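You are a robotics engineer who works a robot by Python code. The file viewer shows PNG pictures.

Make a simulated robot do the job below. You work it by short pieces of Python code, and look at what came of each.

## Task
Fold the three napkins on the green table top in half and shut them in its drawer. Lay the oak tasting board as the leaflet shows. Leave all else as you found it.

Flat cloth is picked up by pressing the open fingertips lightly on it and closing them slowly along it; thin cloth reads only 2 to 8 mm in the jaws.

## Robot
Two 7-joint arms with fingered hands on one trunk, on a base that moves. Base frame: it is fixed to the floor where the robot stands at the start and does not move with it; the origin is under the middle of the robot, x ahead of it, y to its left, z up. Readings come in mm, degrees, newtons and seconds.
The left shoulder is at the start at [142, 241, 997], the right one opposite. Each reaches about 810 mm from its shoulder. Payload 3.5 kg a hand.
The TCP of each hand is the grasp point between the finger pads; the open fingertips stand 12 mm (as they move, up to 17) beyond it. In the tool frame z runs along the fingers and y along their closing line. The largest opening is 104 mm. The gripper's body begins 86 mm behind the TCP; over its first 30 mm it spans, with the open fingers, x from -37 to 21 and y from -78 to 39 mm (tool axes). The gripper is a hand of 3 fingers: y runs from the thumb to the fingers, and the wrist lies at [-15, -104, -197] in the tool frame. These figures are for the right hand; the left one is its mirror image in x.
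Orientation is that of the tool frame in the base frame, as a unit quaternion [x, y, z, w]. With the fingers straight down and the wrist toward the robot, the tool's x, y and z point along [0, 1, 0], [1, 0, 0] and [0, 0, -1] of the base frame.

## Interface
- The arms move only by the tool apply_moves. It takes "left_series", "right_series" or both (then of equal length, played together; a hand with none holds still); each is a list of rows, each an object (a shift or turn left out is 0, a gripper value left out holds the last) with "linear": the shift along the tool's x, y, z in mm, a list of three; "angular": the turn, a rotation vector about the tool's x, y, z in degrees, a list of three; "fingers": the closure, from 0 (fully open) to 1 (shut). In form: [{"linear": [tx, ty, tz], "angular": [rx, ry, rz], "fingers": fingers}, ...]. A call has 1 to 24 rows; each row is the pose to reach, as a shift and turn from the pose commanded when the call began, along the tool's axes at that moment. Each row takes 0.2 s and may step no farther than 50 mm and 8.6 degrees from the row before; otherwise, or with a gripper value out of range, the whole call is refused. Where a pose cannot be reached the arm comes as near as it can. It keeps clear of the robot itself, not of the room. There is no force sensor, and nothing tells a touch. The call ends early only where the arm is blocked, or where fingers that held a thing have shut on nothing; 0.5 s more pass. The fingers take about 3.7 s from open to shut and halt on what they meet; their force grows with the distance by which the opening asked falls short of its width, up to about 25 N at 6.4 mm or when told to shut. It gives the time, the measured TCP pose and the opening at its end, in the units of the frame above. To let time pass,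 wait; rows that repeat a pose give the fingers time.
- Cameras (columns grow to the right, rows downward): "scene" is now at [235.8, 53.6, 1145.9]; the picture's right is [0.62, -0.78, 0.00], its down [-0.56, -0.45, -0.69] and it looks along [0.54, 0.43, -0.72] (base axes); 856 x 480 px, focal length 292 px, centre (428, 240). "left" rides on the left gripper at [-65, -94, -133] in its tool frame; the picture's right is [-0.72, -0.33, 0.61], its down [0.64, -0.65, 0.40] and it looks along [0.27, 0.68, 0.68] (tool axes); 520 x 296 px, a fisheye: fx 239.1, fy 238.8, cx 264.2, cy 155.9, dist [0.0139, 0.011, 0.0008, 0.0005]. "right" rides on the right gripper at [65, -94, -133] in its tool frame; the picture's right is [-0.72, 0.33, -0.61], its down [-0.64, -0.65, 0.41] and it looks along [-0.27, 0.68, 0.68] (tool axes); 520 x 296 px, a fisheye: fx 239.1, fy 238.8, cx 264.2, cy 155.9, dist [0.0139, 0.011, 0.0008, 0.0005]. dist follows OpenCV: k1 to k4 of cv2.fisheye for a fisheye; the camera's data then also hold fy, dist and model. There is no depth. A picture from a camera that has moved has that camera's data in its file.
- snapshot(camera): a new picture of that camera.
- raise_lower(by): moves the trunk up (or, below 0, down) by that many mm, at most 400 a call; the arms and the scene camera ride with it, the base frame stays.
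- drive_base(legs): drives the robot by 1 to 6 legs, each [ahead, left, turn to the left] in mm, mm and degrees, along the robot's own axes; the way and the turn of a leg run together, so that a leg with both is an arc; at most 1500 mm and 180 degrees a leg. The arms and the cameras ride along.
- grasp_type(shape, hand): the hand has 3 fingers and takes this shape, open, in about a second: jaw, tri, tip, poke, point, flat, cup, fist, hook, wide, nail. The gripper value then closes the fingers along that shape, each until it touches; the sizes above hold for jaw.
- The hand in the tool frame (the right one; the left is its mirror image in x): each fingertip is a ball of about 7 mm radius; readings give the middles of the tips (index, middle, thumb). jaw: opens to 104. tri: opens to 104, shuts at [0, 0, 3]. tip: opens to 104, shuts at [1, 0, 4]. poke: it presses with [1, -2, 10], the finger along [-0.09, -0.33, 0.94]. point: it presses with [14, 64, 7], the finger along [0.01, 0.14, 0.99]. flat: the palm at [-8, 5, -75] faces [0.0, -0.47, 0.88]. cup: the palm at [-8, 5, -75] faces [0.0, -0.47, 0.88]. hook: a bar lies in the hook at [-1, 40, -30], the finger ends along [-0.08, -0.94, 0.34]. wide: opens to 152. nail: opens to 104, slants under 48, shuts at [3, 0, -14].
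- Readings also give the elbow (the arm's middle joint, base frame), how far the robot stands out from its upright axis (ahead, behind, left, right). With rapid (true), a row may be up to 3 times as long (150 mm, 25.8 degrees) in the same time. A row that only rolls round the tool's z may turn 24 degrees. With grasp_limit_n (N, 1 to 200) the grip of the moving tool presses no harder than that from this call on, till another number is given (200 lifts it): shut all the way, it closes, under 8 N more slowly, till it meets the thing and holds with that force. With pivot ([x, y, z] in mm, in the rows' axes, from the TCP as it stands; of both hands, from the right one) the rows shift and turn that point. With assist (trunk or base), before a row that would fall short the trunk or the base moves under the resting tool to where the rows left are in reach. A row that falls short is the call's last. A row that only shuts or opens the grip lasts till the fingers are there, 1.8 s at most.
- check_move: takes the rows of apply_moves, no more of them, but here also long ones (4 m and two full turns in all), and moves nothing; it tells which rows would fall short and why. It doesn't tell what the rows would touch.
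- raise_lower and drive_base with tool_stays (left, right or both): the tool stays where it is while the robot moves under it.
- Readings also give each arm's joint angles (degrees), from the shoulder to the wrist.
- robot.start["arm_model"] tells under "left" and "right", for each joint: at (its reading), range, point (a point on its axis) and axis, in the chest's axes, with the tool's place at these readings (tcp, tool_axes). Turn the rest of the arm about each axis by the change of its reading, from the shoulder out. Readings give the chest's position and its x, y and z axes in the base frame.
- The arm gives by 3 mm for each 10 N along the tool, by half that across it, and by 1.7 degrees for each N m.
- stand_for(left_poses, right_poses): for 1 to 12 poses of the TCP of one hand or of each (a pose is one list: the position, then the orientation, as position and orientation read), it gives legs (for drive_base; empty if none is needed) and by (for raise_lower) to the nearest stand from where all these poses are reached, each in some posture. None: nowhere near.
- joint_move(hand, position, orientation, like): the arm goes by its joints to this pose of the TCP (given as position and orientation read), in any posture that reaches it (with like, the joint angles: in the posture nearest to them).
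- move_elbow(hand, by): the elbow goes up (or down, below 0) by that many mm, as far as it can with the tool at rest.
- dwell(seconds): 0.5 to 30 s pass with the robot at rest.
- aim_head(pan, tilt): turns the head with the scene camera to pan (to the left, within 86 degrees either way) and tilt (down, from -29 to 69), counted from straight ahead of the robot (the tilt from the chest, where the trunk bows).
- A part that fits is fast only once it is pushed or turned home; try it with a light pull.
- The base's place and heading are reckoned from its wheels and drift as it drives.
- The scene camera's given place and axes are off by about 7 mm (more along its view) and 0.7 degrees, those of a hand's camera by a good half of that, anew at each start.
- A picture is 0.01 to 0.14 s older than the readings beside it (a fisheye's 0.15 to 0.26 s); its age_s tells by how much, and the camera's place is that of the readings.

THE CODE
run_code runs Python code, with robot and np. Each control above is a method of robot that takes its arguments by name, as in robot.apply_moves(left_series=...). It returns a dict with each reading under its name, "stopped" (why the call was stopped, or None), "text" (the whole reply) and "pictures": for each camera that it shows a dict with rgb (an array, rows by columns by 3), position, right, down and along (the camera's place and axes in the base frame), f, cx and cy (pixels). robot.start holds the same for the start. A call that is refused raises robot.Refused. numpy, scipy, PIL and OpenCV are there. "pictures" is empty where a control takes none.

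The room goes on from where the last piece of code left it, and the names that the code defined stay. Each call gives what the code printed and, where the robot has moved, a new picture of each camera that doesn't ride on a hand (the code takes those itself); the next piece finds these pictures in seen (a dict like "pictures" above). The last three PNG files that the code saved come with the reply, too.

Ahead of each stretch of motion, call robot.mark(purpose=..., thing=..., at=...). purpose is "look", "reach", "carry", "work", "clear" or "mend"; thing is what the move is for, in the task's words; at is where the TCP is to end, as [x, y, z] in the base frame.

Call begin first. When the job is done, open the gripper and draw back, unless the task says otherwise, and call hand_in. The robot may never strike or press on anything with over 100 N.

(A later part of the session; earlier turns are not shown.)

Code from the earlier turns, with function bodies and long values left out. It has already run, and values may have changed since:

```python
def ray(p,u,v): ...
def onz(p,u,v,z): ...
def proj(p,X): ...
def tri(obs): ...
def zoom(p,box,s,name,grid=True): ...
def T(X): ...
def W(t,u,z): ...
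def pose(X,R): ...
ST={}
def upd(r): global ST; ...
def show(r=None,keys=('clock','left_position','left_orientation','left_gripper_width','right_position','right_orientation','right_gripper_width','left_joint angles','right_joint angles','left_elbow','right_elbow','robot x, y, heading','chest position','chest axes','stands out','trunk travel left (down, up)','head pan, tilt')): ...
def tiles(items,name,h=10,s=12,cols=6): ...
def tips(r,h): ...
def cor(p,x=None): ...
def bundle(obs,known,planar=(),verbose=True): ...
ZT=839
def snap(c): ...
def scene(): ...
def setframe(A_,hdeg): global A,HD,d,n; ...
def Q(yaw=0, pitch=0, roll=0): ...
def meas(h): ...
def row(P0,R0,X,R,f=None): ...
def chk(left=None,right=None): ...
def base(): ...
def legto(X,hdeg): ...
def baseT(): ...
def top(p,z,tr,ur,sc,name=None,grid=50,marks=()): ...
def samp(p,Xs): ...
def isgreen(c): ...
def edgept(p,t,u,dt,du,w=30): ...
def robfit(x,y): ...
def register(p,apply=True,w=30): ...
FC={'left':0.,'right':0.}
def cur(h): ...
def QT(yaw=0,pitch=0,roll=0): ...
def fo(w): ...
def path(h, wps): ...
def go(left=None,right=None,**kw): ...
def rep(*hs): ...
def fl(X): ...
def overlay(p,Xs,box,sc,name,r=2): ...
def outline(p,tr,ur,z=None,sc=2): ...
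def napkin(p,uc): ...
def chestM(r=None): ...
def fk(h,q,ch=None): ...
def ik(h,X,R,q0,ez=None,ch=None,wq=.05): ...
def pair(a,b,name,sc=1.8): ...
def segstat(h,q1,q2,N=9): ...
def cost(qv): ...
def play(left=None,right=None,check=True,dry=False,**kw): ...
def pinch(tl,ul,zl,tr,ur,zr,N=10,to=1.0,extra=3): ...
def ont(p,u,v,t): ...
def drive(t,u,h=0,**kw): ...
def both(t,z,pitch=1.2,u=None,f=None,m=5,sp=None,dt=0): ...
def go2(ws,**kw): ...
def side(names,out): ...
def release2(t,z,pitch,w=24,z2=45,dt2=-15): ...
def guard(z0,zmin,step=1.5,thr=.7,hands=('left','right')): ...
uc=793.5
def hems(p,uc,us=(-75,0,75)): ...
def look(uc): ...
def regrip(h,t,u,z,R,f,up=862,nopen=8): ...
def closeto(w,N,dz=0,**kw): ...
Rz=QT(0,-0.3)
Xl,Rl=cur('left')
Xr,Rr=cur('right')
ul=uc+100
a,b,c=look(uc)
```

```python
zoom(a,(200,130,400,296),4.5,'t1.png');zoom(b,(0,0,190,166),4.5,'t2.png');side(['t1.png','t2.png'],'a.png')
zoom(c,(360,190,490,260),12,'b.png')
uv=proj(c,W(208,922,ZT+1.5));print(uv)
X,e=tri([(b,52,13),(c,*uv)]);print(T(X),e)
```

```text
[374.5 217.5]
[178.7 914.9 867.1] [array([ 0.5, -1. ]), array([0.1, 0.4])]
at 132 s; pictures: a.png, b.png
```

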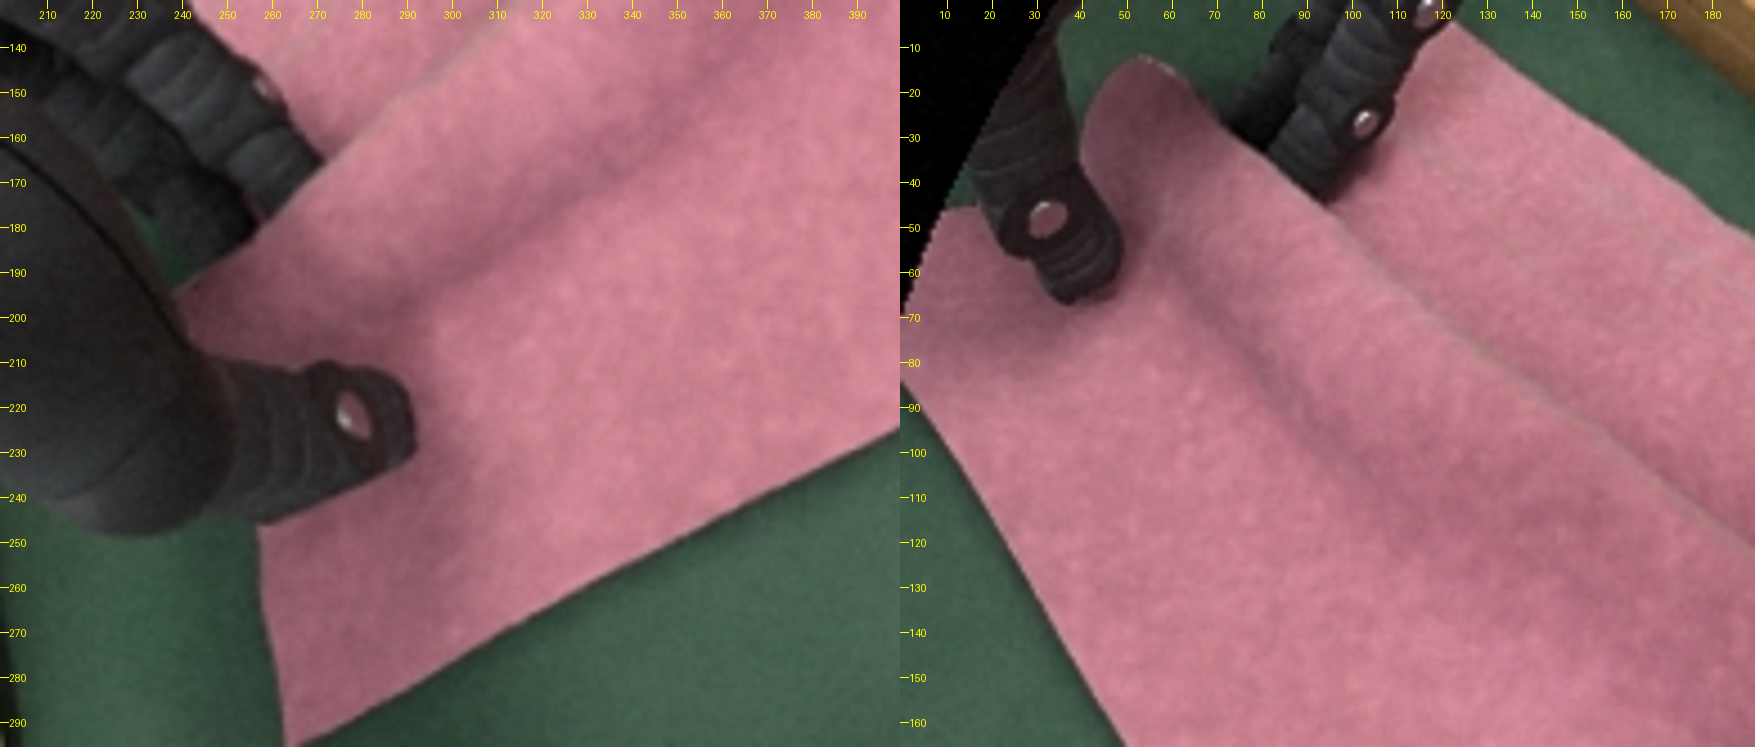

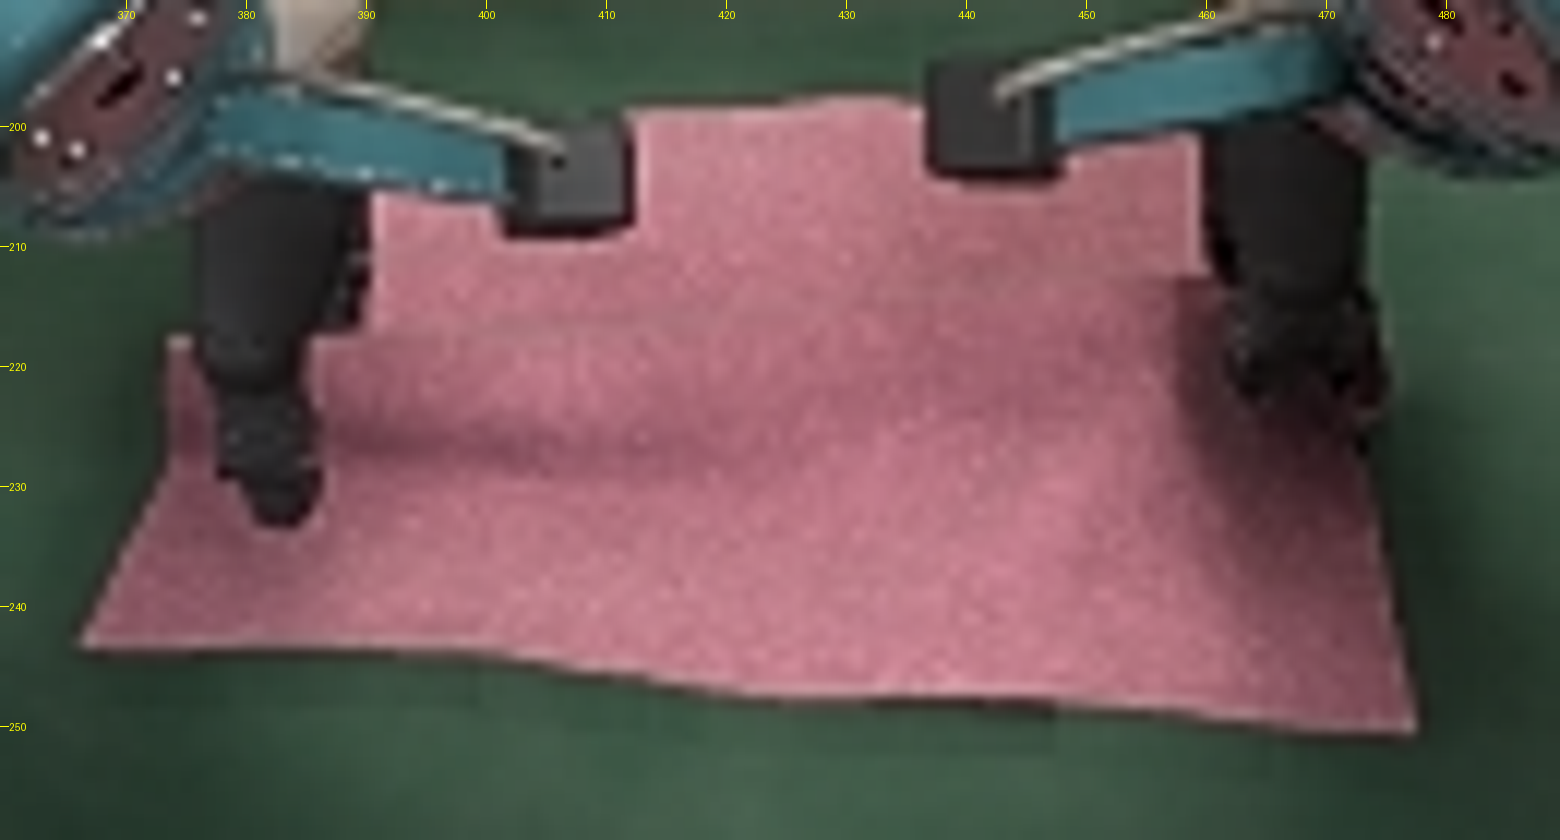

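```python
Xp=W(180,ul,857)
try: play(left=[(Xp,Rz,fo(26)),(Xp,Rz,1.0)],check=False,grasp_limit_n=12)
except Exception as e: print('EXC',e);rep()
print(ST['left_gripper_width'])
Xr,Rr=cur('right')
try:
    go(left=[(W(180,ul,872),Rz,1.0,4),(W(178,ul+2,915),Rz,1.0,6)],right=[(Xr+[0,0,6],Rr,1.0,4),(W(176,T(Xr)[1]-1,915),Rr,1.0,6)],check=False)
except Exception as e: print('EXC',e);rep()
a,b,c=look(uc);pair(a,b,'a.png');zoom(c,(350,170,500,260),10,'b.png')
```

```text
left T [180.1 893.3 857.5] w 0.0 err [ 0.1 -0.2  0.5] [ 0.1 -0.   0.3] q [70.4, 12.9, -67.8, 58.7, 33.4, -62.3, 48.3] elb [-147.2 1074.8 1076. ] tips [[-5.3, 3.2, 3.8], [9.7, 4.6, 4.8], [-0.5, -10.9, 3.5]]
t 134.9 chest z 1204.9
0.0
left T [178.5 895.  915.2] w 0.0 err [ 0.5 -0.5  0.2] [ 0.2 -0.1  0.3] q [75.2, 15.6, -67.3, 65.5, 37.2, -69.6, 48.5] elb [-139.  1088.9 1101. ] tips [[-4.9, 4.4, 3.4], [10.5, 5.0, 5.5], [-0.5, -10.9, 3.5]]
right T [176.  690.3 915. ] w 5.0 err [ 0.  -0.7  0. ] [ 0. -0. -0.] q [73.8, 14.4, -64.4, 65.0, 35.6, -70.1, 46.0] elb [-147.5  502.6 1095. ] tips [[5.0, 15.5, 2.5], [-9.2, 0.7, 4.1], [2.7, -2.0, 1.0]]
t 137.3 chest z 1205.0
hems [(np.float64(140.0), np.float64(290.5)), (np.float64(163.5), np.float64(283.0)), (np.float64(172.0), np.float64(280.0))]
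at 137 s; pictures: scene, a.png, b.png
```

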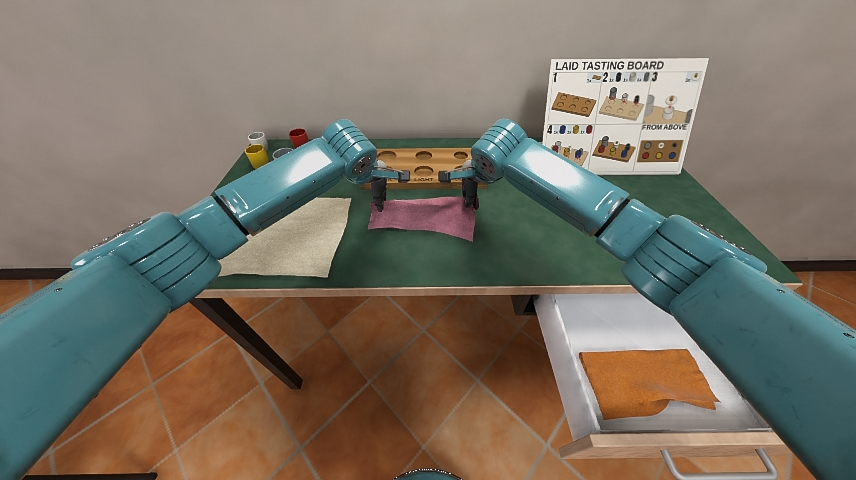

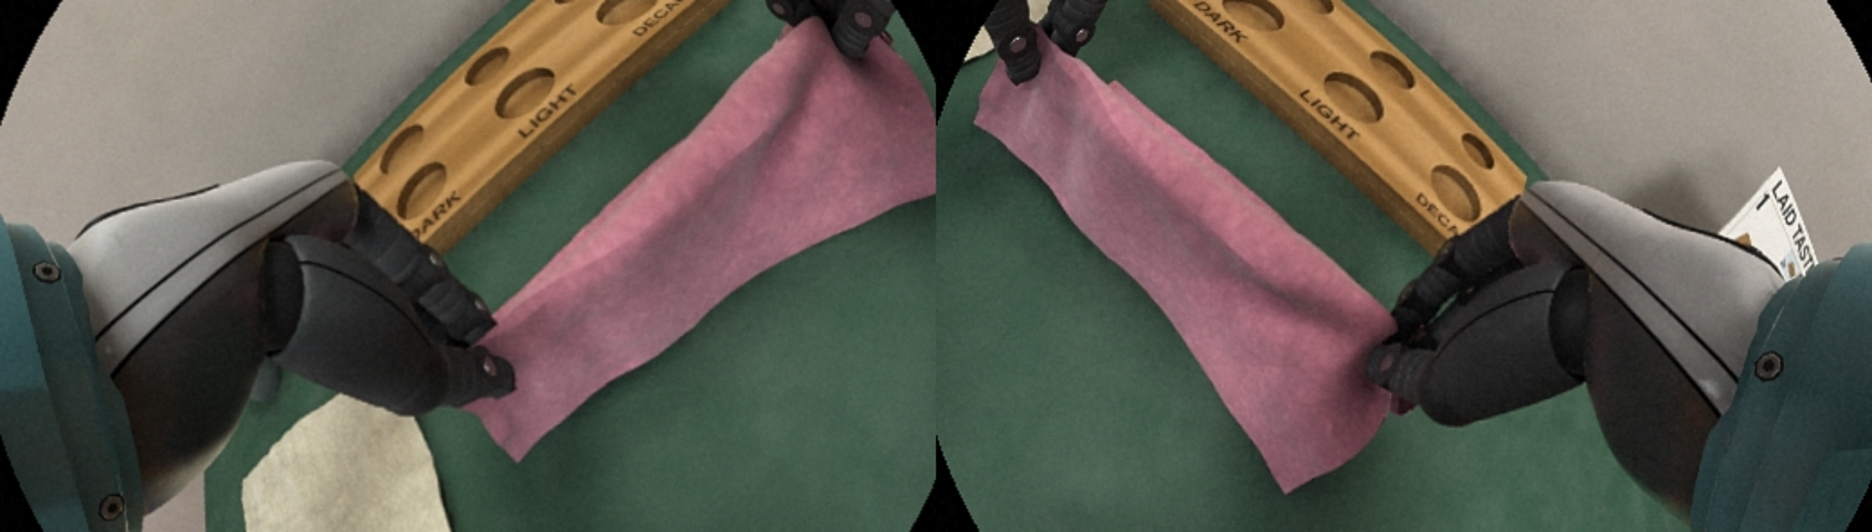

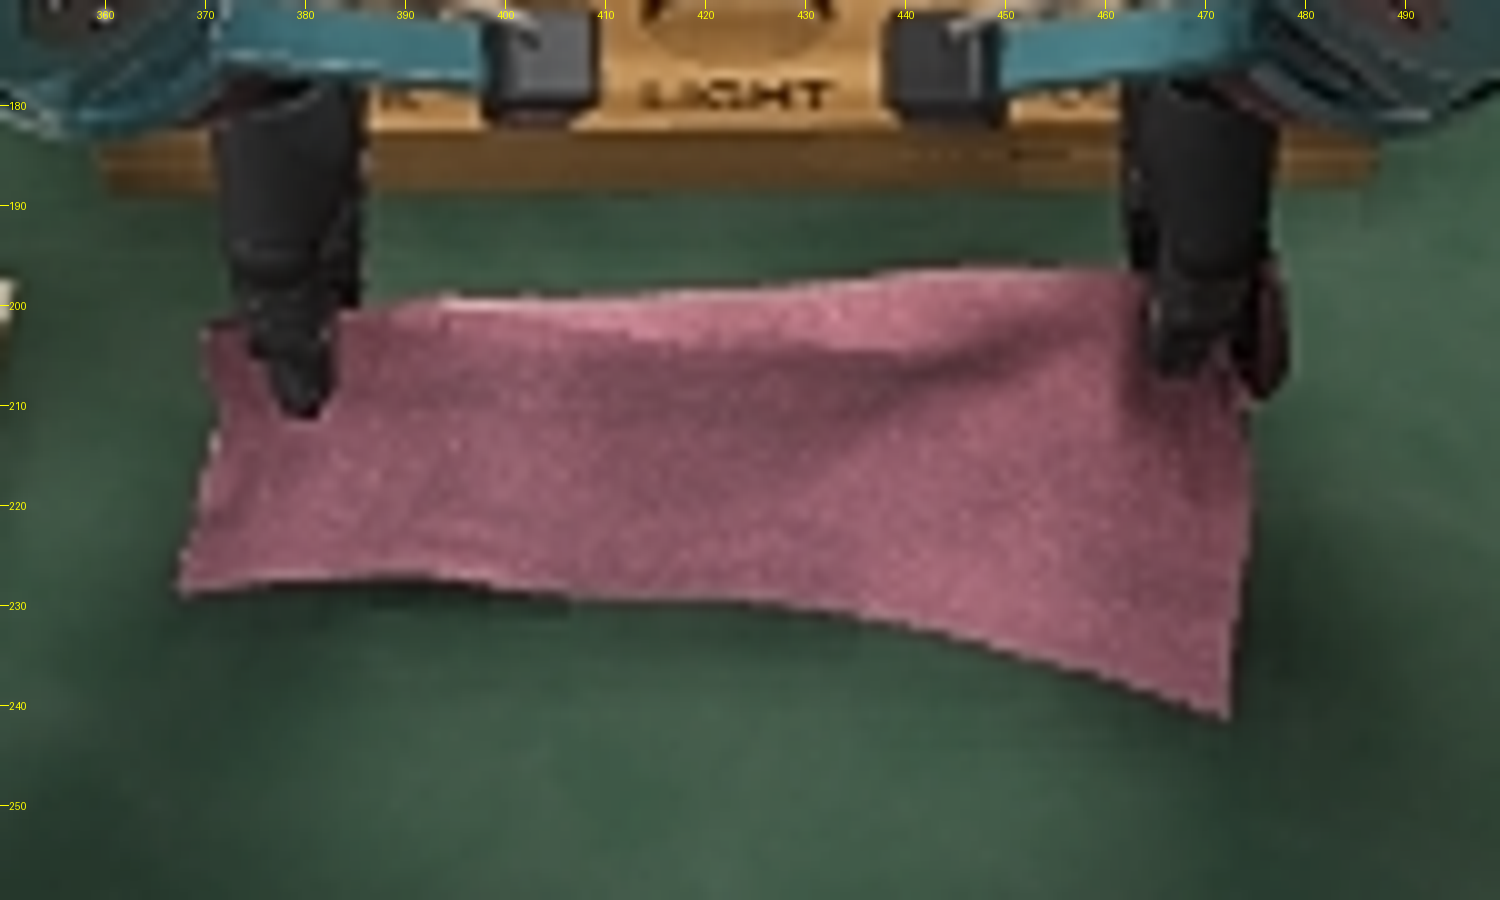

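```python
X,e=tri([(a,287.5,257),(b,22,68),(c,367.5,229)]);print('near L',T(X),e)
print('far L',T(onz(b,98,45,ZT+1.5)),'near R',T(tri([(b,195,274),(c,472.5,241.5)])[0]))
Xr,Rr=cur('right')
try:
    go(left=[(W(115,888,922),Rz,1.0,5),(W(116,888,906),Rz,1.0,2),(W(135,890,886),Rz,1.0,2),(W(174,893,857),Rz,1.0,5)],
       right=[(W(168,691,912),Rr,1.0,5),(W(168,691,906),Rr,1.0,2),(W(170,691,900),Rr,1.0,2),(W(172,691,892),Rr,1.0,5)],check=False)
except Exception as e: print('EXC',e);rep()
a,b,c=look(uc);pair(a,b,'a.png');top(c,ZT+1.5,(-20,340),(610,980),2.5,'b.png')
```

```text
near L [155.3 931.2 852.5] [array([-0.4, -0. ]), array([-0.1,  0.1]), array([0.1, 0. ])]
far L [247.1 916.4 840.5] near R [122.2 680.2 841.4]
left T [173.7 892.6 857.5] w 0.0 err [-0.3 -0.4  0.5] [ 0.2 -0.1  0.3] q [69.7, 13.8, -67.7, 61.3, 32.7, -63.5, 49.3] elb [-149.6 1079.9 1073. ] tips [[-4.9, 4.4, 3.4], [10.5, 5.0, 5.5], [-0.5, -10.9, 3.5]]
right T [171.7 690.8 892.2] w 5.0 err [-0.3 -0.2  0.2] [ 0. -0. -0.] q [71.5, 14.3, -64.8, 64.7, 33.9, -68.0, 46.9] elb [-151.6  503.1 1083. ] tips [[5.0, 15.5, 2.5], [-9.2, 0.7, 4.1], [4.4, -2.5, 0.9]]
t 140.5 chest z 1205.1
hems [(np.float64(142.5), np.float64(248.5)), (np.float64(144.5), np.float64(222.5)), (np.float64(128.0), np.float64(200.0))]
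at 141 s; pictures: scene, a.png, b.png
```

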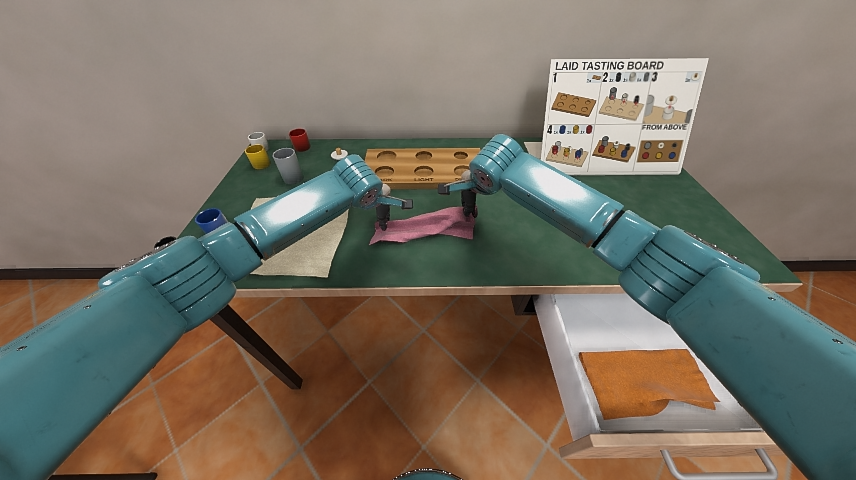

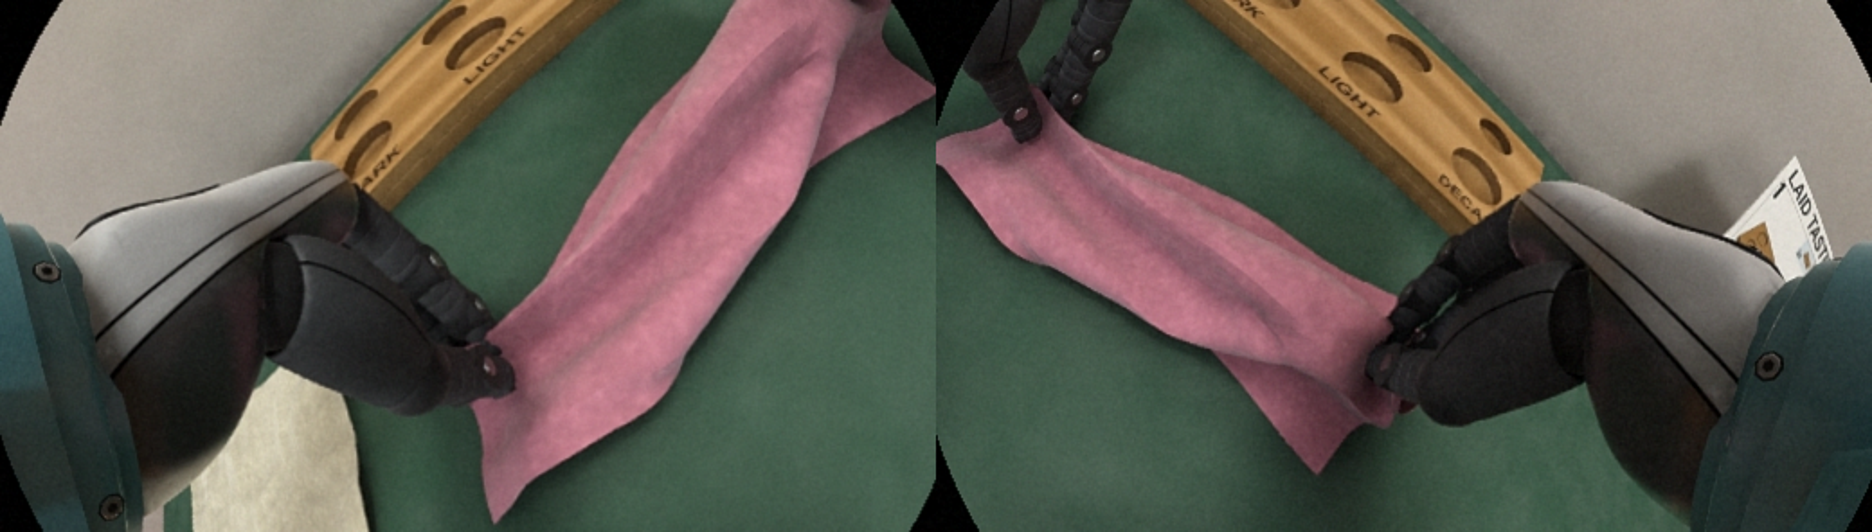

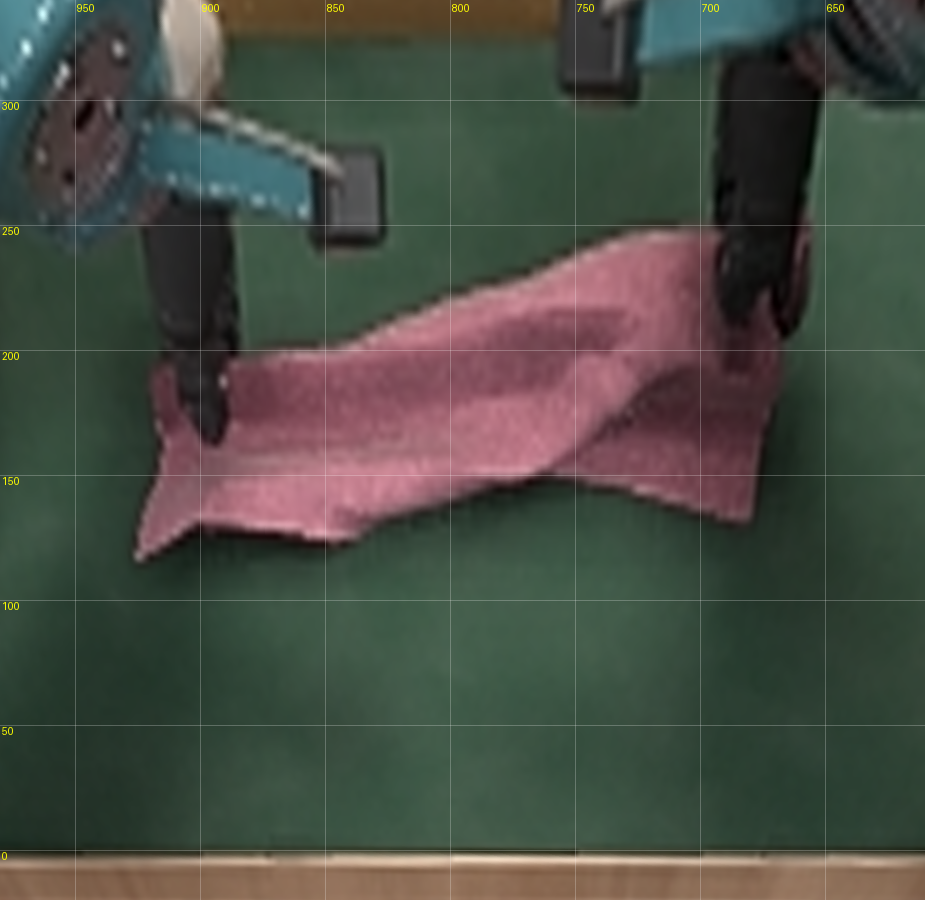

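```python
try:
    go(left=[(W(165,895,925),Rz,1.0,5),(W(140,897,1035),Rz,1.0,8)],right=[(W(165,691,930),Rr,1.0,5),(W(140,691,1035),Rr,1.0,8)],check=False)
except Exception as e: print('EXC',e);rep()
a,b,c=look(uc);pair(a,b,'a.png');zoom(c,(340,130,510,250),9,'b.png')
```

```text
left T [ 140.6  896.6 1035.2] w 0.0 err [ 0.6 -0.4  0.2] [ 0.1 -0.   0.3] q [83.5, 20.6, -62.2, 82.2, 43.5, -87.9, 51.0] elb [-132.4 1116.3 1145. ] tips [[-4.9, 4.4, 3.4], [10.5, 5.0, 5.5], [-0.6, -9.8, 3.9]]
right T [ 140.1  690.7 1034.8] w 5.0 err [ 0.1 -0.3 -0.2] [ 0. -0. -0.] q [82.0, 18.7, -59.4, 81.0, 41.6, -88.4, 48.4] elb [-138.8  479.4 1138. ] tips [[5.0, 15.5, 2.5], [-9.2, 0.7, 4.1], [4.4, -2.5, 0.9]]
t 143.6 chest z 1204.4
hems [(np.float64(264.0), np.float64(319.5)), (np.float64(225.5), np.float64(319.5)), (np.float64(225.5), np.float64(319.5))]
at 144 s; pictures: scene, a.png, b.png
```

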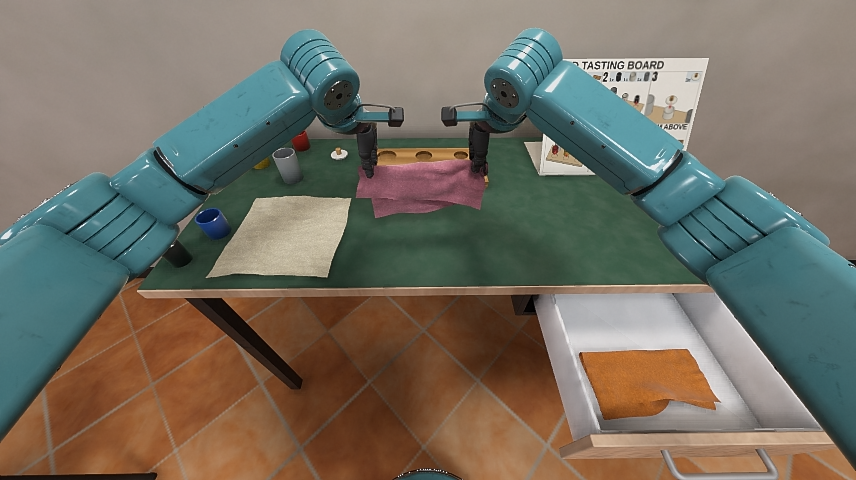

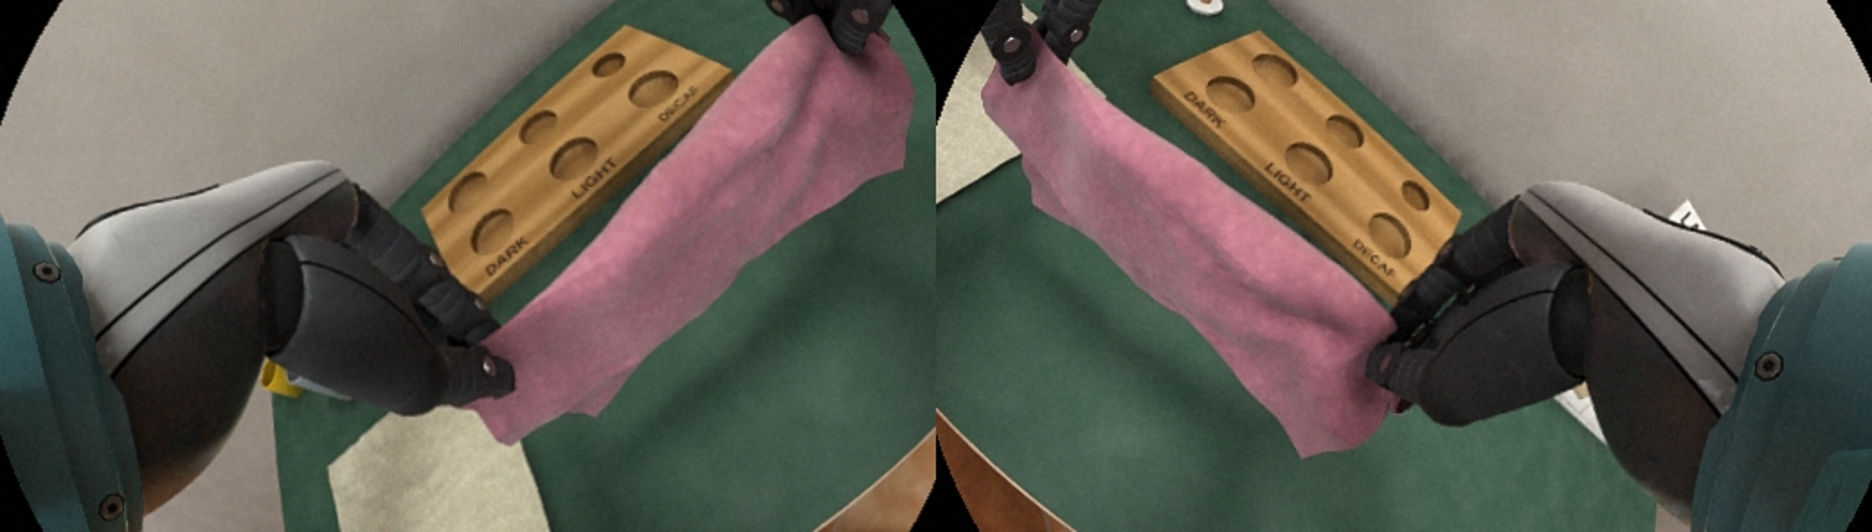

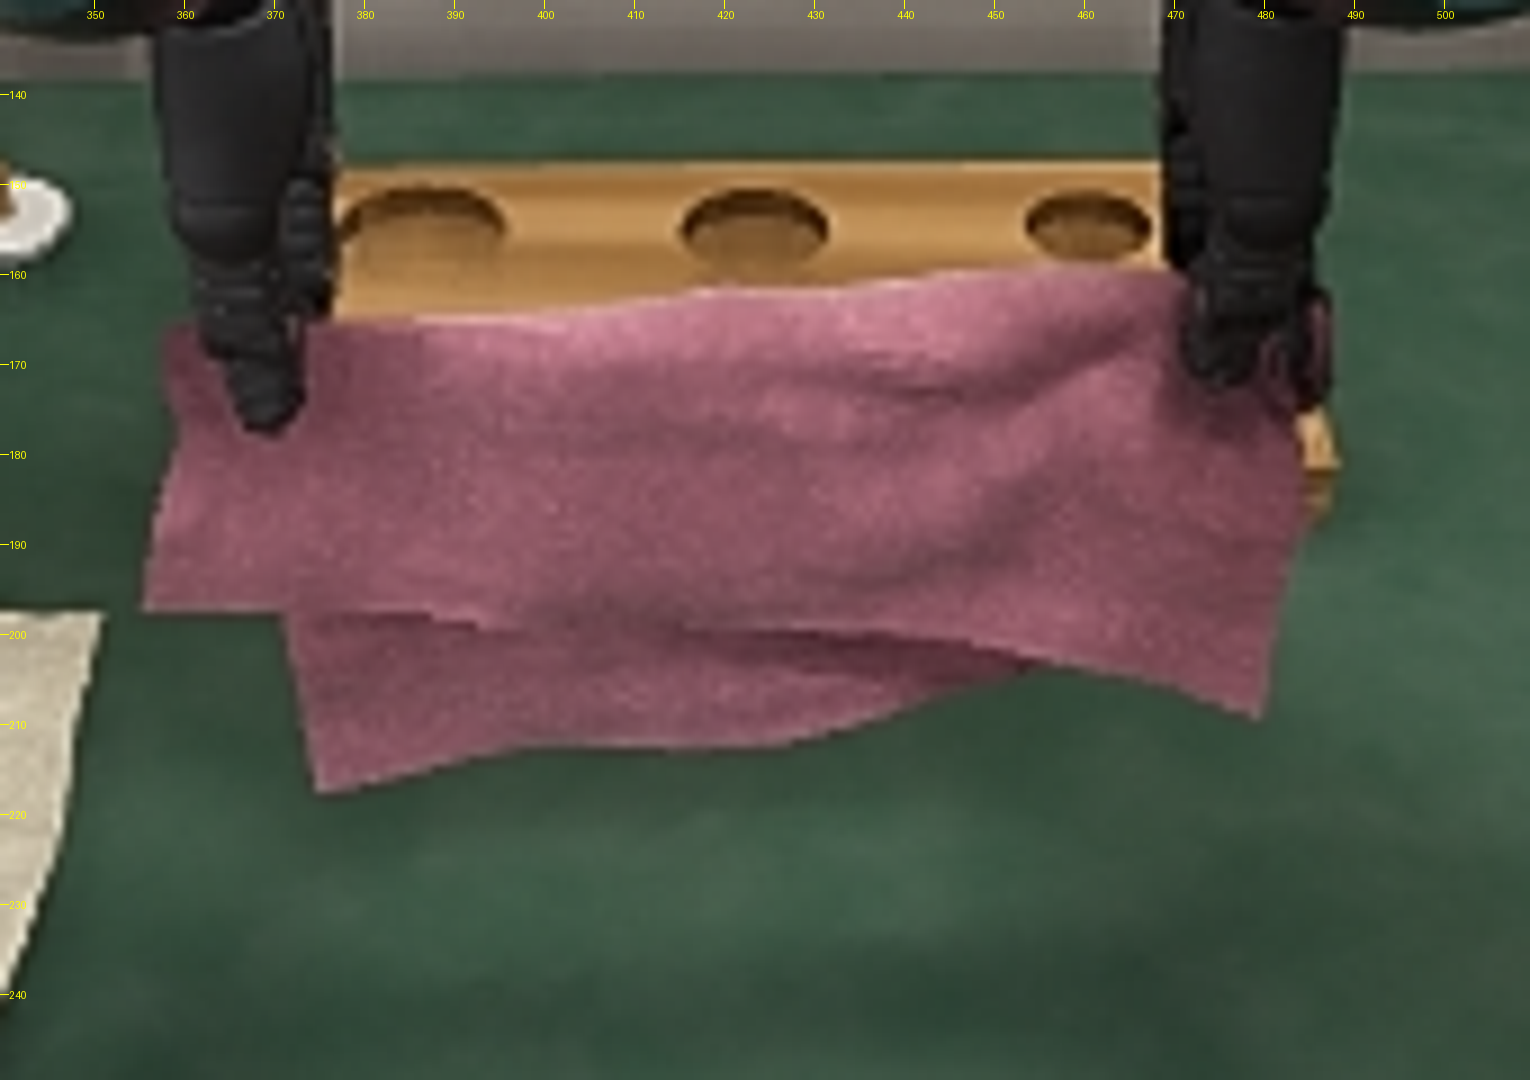

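```python
o=dict(nearL=[(a,283,247.5),(c,355.3,197.5),(b,26,55)],farL=[(a,332,231.5),(b,54,113),(c,374.5,217.7)],nearR=[(a,502,93),(b,203.5,255),(c,479.5,209.5)],topL=[(c,357.5,166),(b,58,16)])
for k,v in o.items():
    X,e=tri(v);print(k,T(X),e)
zoom(a,(400,0,520,110),7,'t1.png');zoom(b,(0,0,120,120),7,'t2.png');side(['t1.png','t2.png'],'a.png')
```

```text
nearL [126.4 933.6 976.9] [array([-3. ,  1.1]), array([-0.2, -1.3]), array([0.2, 4.9])]
farL [136.1 903.6 907.6] [array([-1. ,  1.3]), array([ 0.5, -0. ]), array([0.6, 0. ])]
nearR [108.9 680.  954. ] [array([0.6, 0. ]), array([-0.7, -1.1]), array([ 0.4, -0. ])]
topL [ 157.8  923.5 1023.9] [array([0.8, 1.4]), array([ 0.6, -3.5])]
at 144 s; pictures: a.png
```

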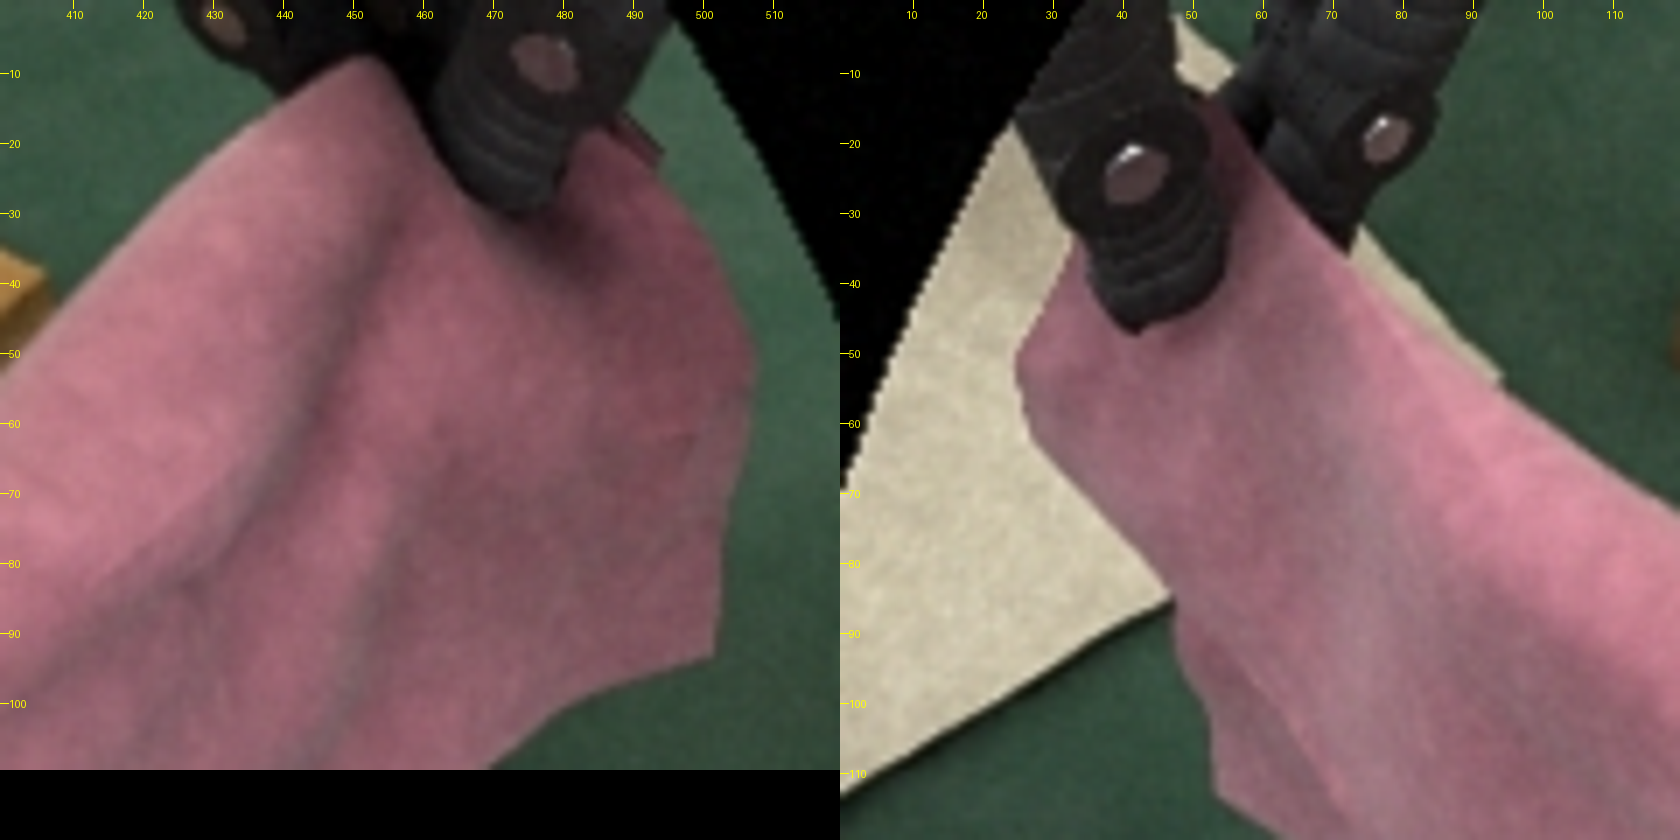

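```python
robot.mark(purpose="mend",thing="the pink napkin: lay it with its hem over the table's edge",at=fl(W(45,794,862)))
def hands(wl,wr,**kw):
    try: go(left=[(W(t,u,z),QT(0,p),f,m) for t,u,z,p,f,m in wl] if wl else None,right=[(W(t,u,z),QT(0,p),f,m) for t,u,z,p,f,m in wr] if wr else None,**kw)
    except Exception as e: print('EXC',e);rep()
hands([(118,896,968,-10,1,5),(60,896,938,-24,1,5),(24,896,918,-32,1,4)],[(122,691,960,-10,1,5),(68,691,934,-24,1,5),(36,691,920,-32,1,4)])
a,b,c=snap('left'),snap('right'),snap('scene');pair(a,b,'a.png');zoom(c,(340,200,510,320),9,'b.png')
```

```text
left T [ 24.  896.3 918.8] w 0.0 err [-0.   0.3  0.8] [ 0.1  0.2 -0. ] q [72.8, 19.9, -62.7, 80.3, 59.5, -99.8, 51.4] elb [-147.7 1112.2 1092. ] tips [[-4.9, 4.4, 3.4], [10.5, 5.0, 5.5], [0.1, -10.7, 4.4]]
right T [ 35.8 690.5 920.2] w 5.0 err [-0.2 -0.5  0.2] [-0.  -0.  -0.3] q [72.5, 16.7, -59.7, 75.0, 56.7, -100.3, 46.6] elb [-150.9  490.1 1091. ] tips [[5.0, 15.5, 2.5], [-9.2, 0.7, 4.1], [4.4, -2.5, 0.9]]
t 147.3 chest z 1204.6
at 148 s; pictures: scene, a.png, b.png
```

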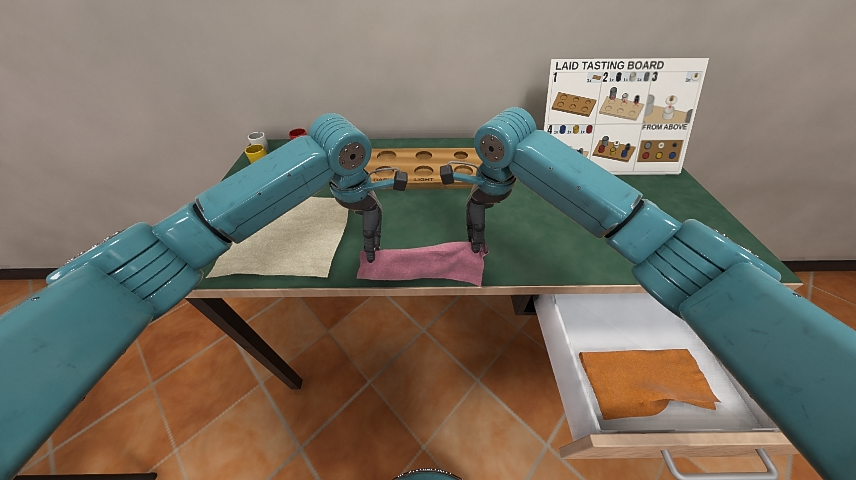

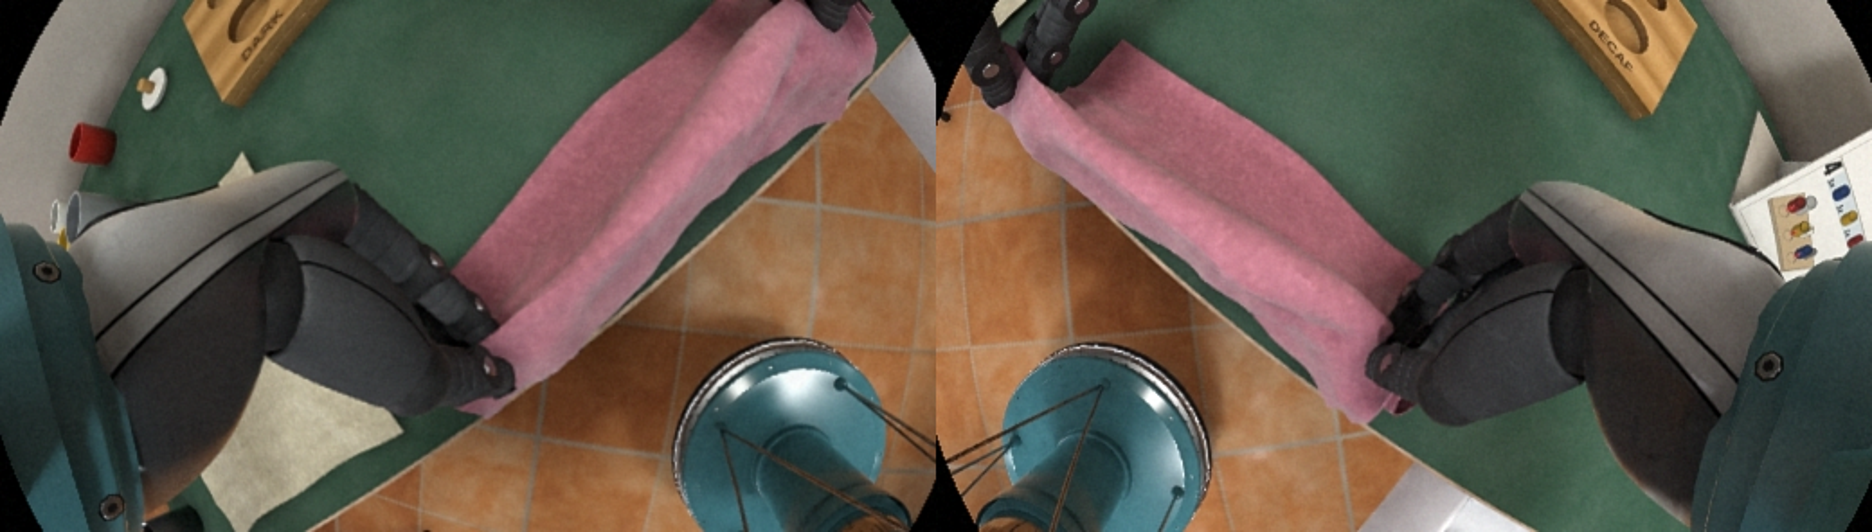

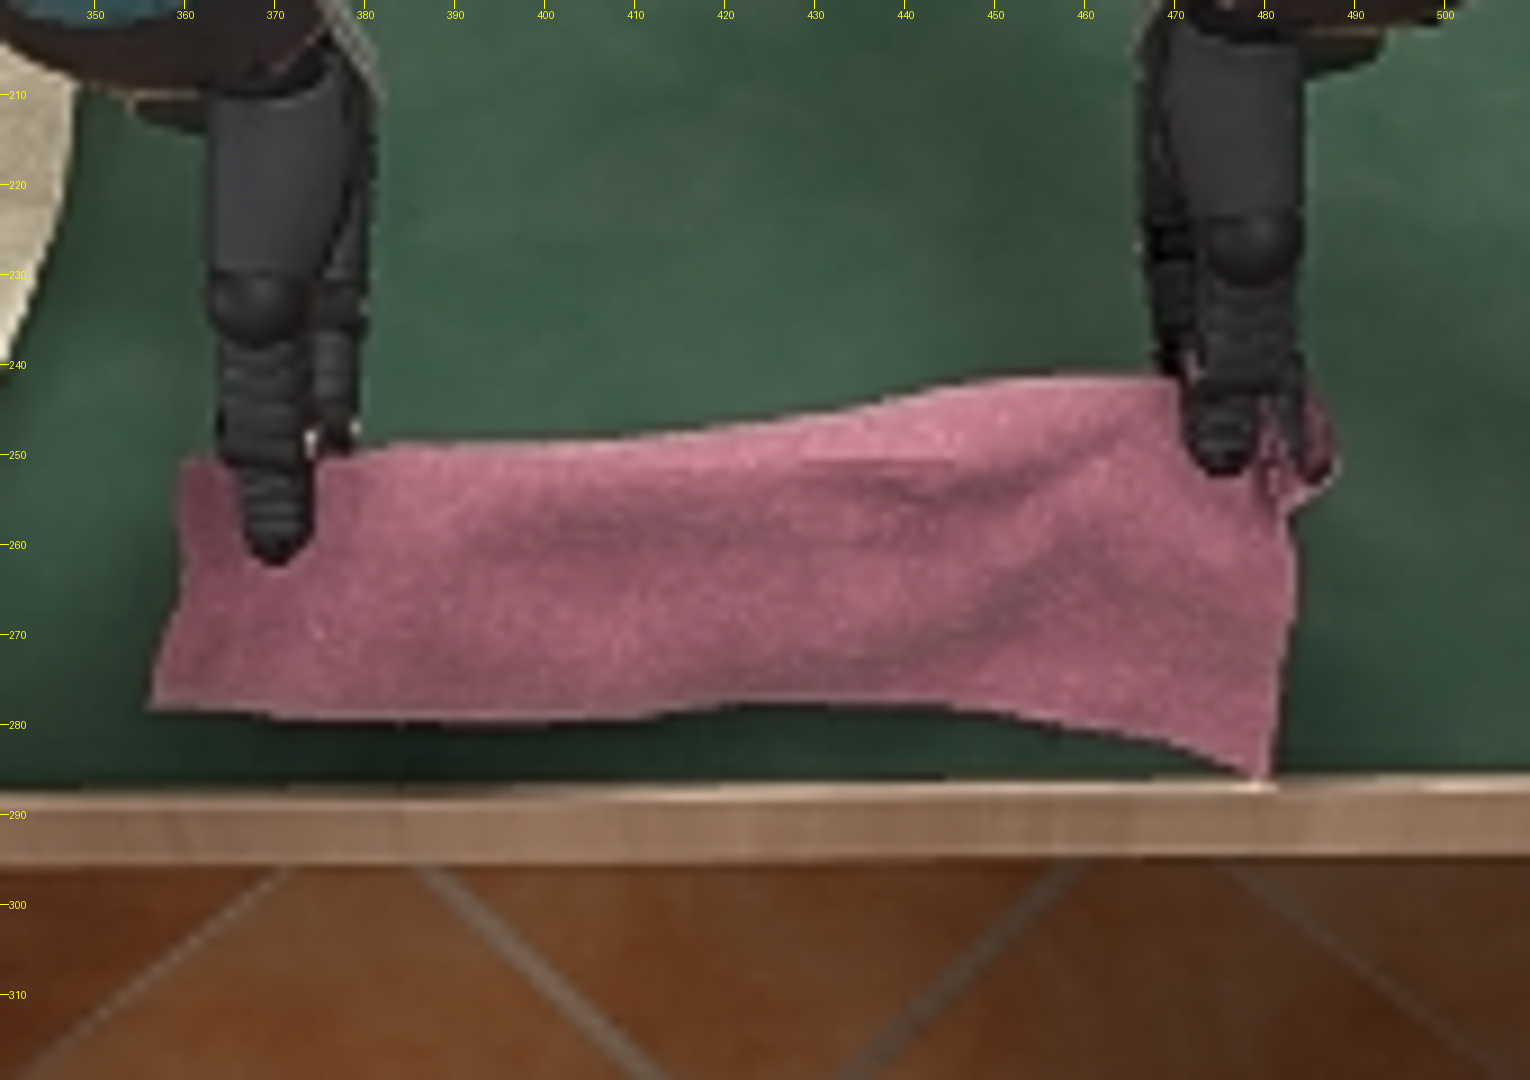

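```python
hands([(4,896,908,-32,1,3),(8,896,884,-32,1,3),(30,896,864,-30,1,4)],[(16,691,914,-32,1,3),(22,691,890,-32,1,3),(48,691,866,-30,1,4)])
a,b,c=snap('left'),snap('right'),snap('scene');pair(a,b,'a.png');zoom(c,(340,200,510,320),9,'b.png')
```

```text
left T [ 30.  896.1 863.9] w 0.0 err [-0.   0.1 -0.1] [0.3 0.3 0.1] q [68.0, 19.3, -64.8, 77.0, 54.4, -92.4, 49.7] elb [-157.2 1109.2 1069. ] tips [[-4.9, 4.4, 3.4], [10.5, 5.0, 5.5], [0.1, -10.7, 4.4]]
right T [ 47.8 691.2 865.9] w 5.0 err [-0.2  0.2 -0.1] [-0.1 -0.   0.1] q [68.9, 15.6, -62.8, 69.9, 52.7, -91.5, 44.9] elb [-158.4  495.9 1073. ] tips [[5.0, 15.5, 2.5], [-9.2, 0.7, 4.1], [4.4, -2.5, 0.9]]
t 150.1 chest z 1205.3
at 150 s; pictures: scene, a.png, b.png
```

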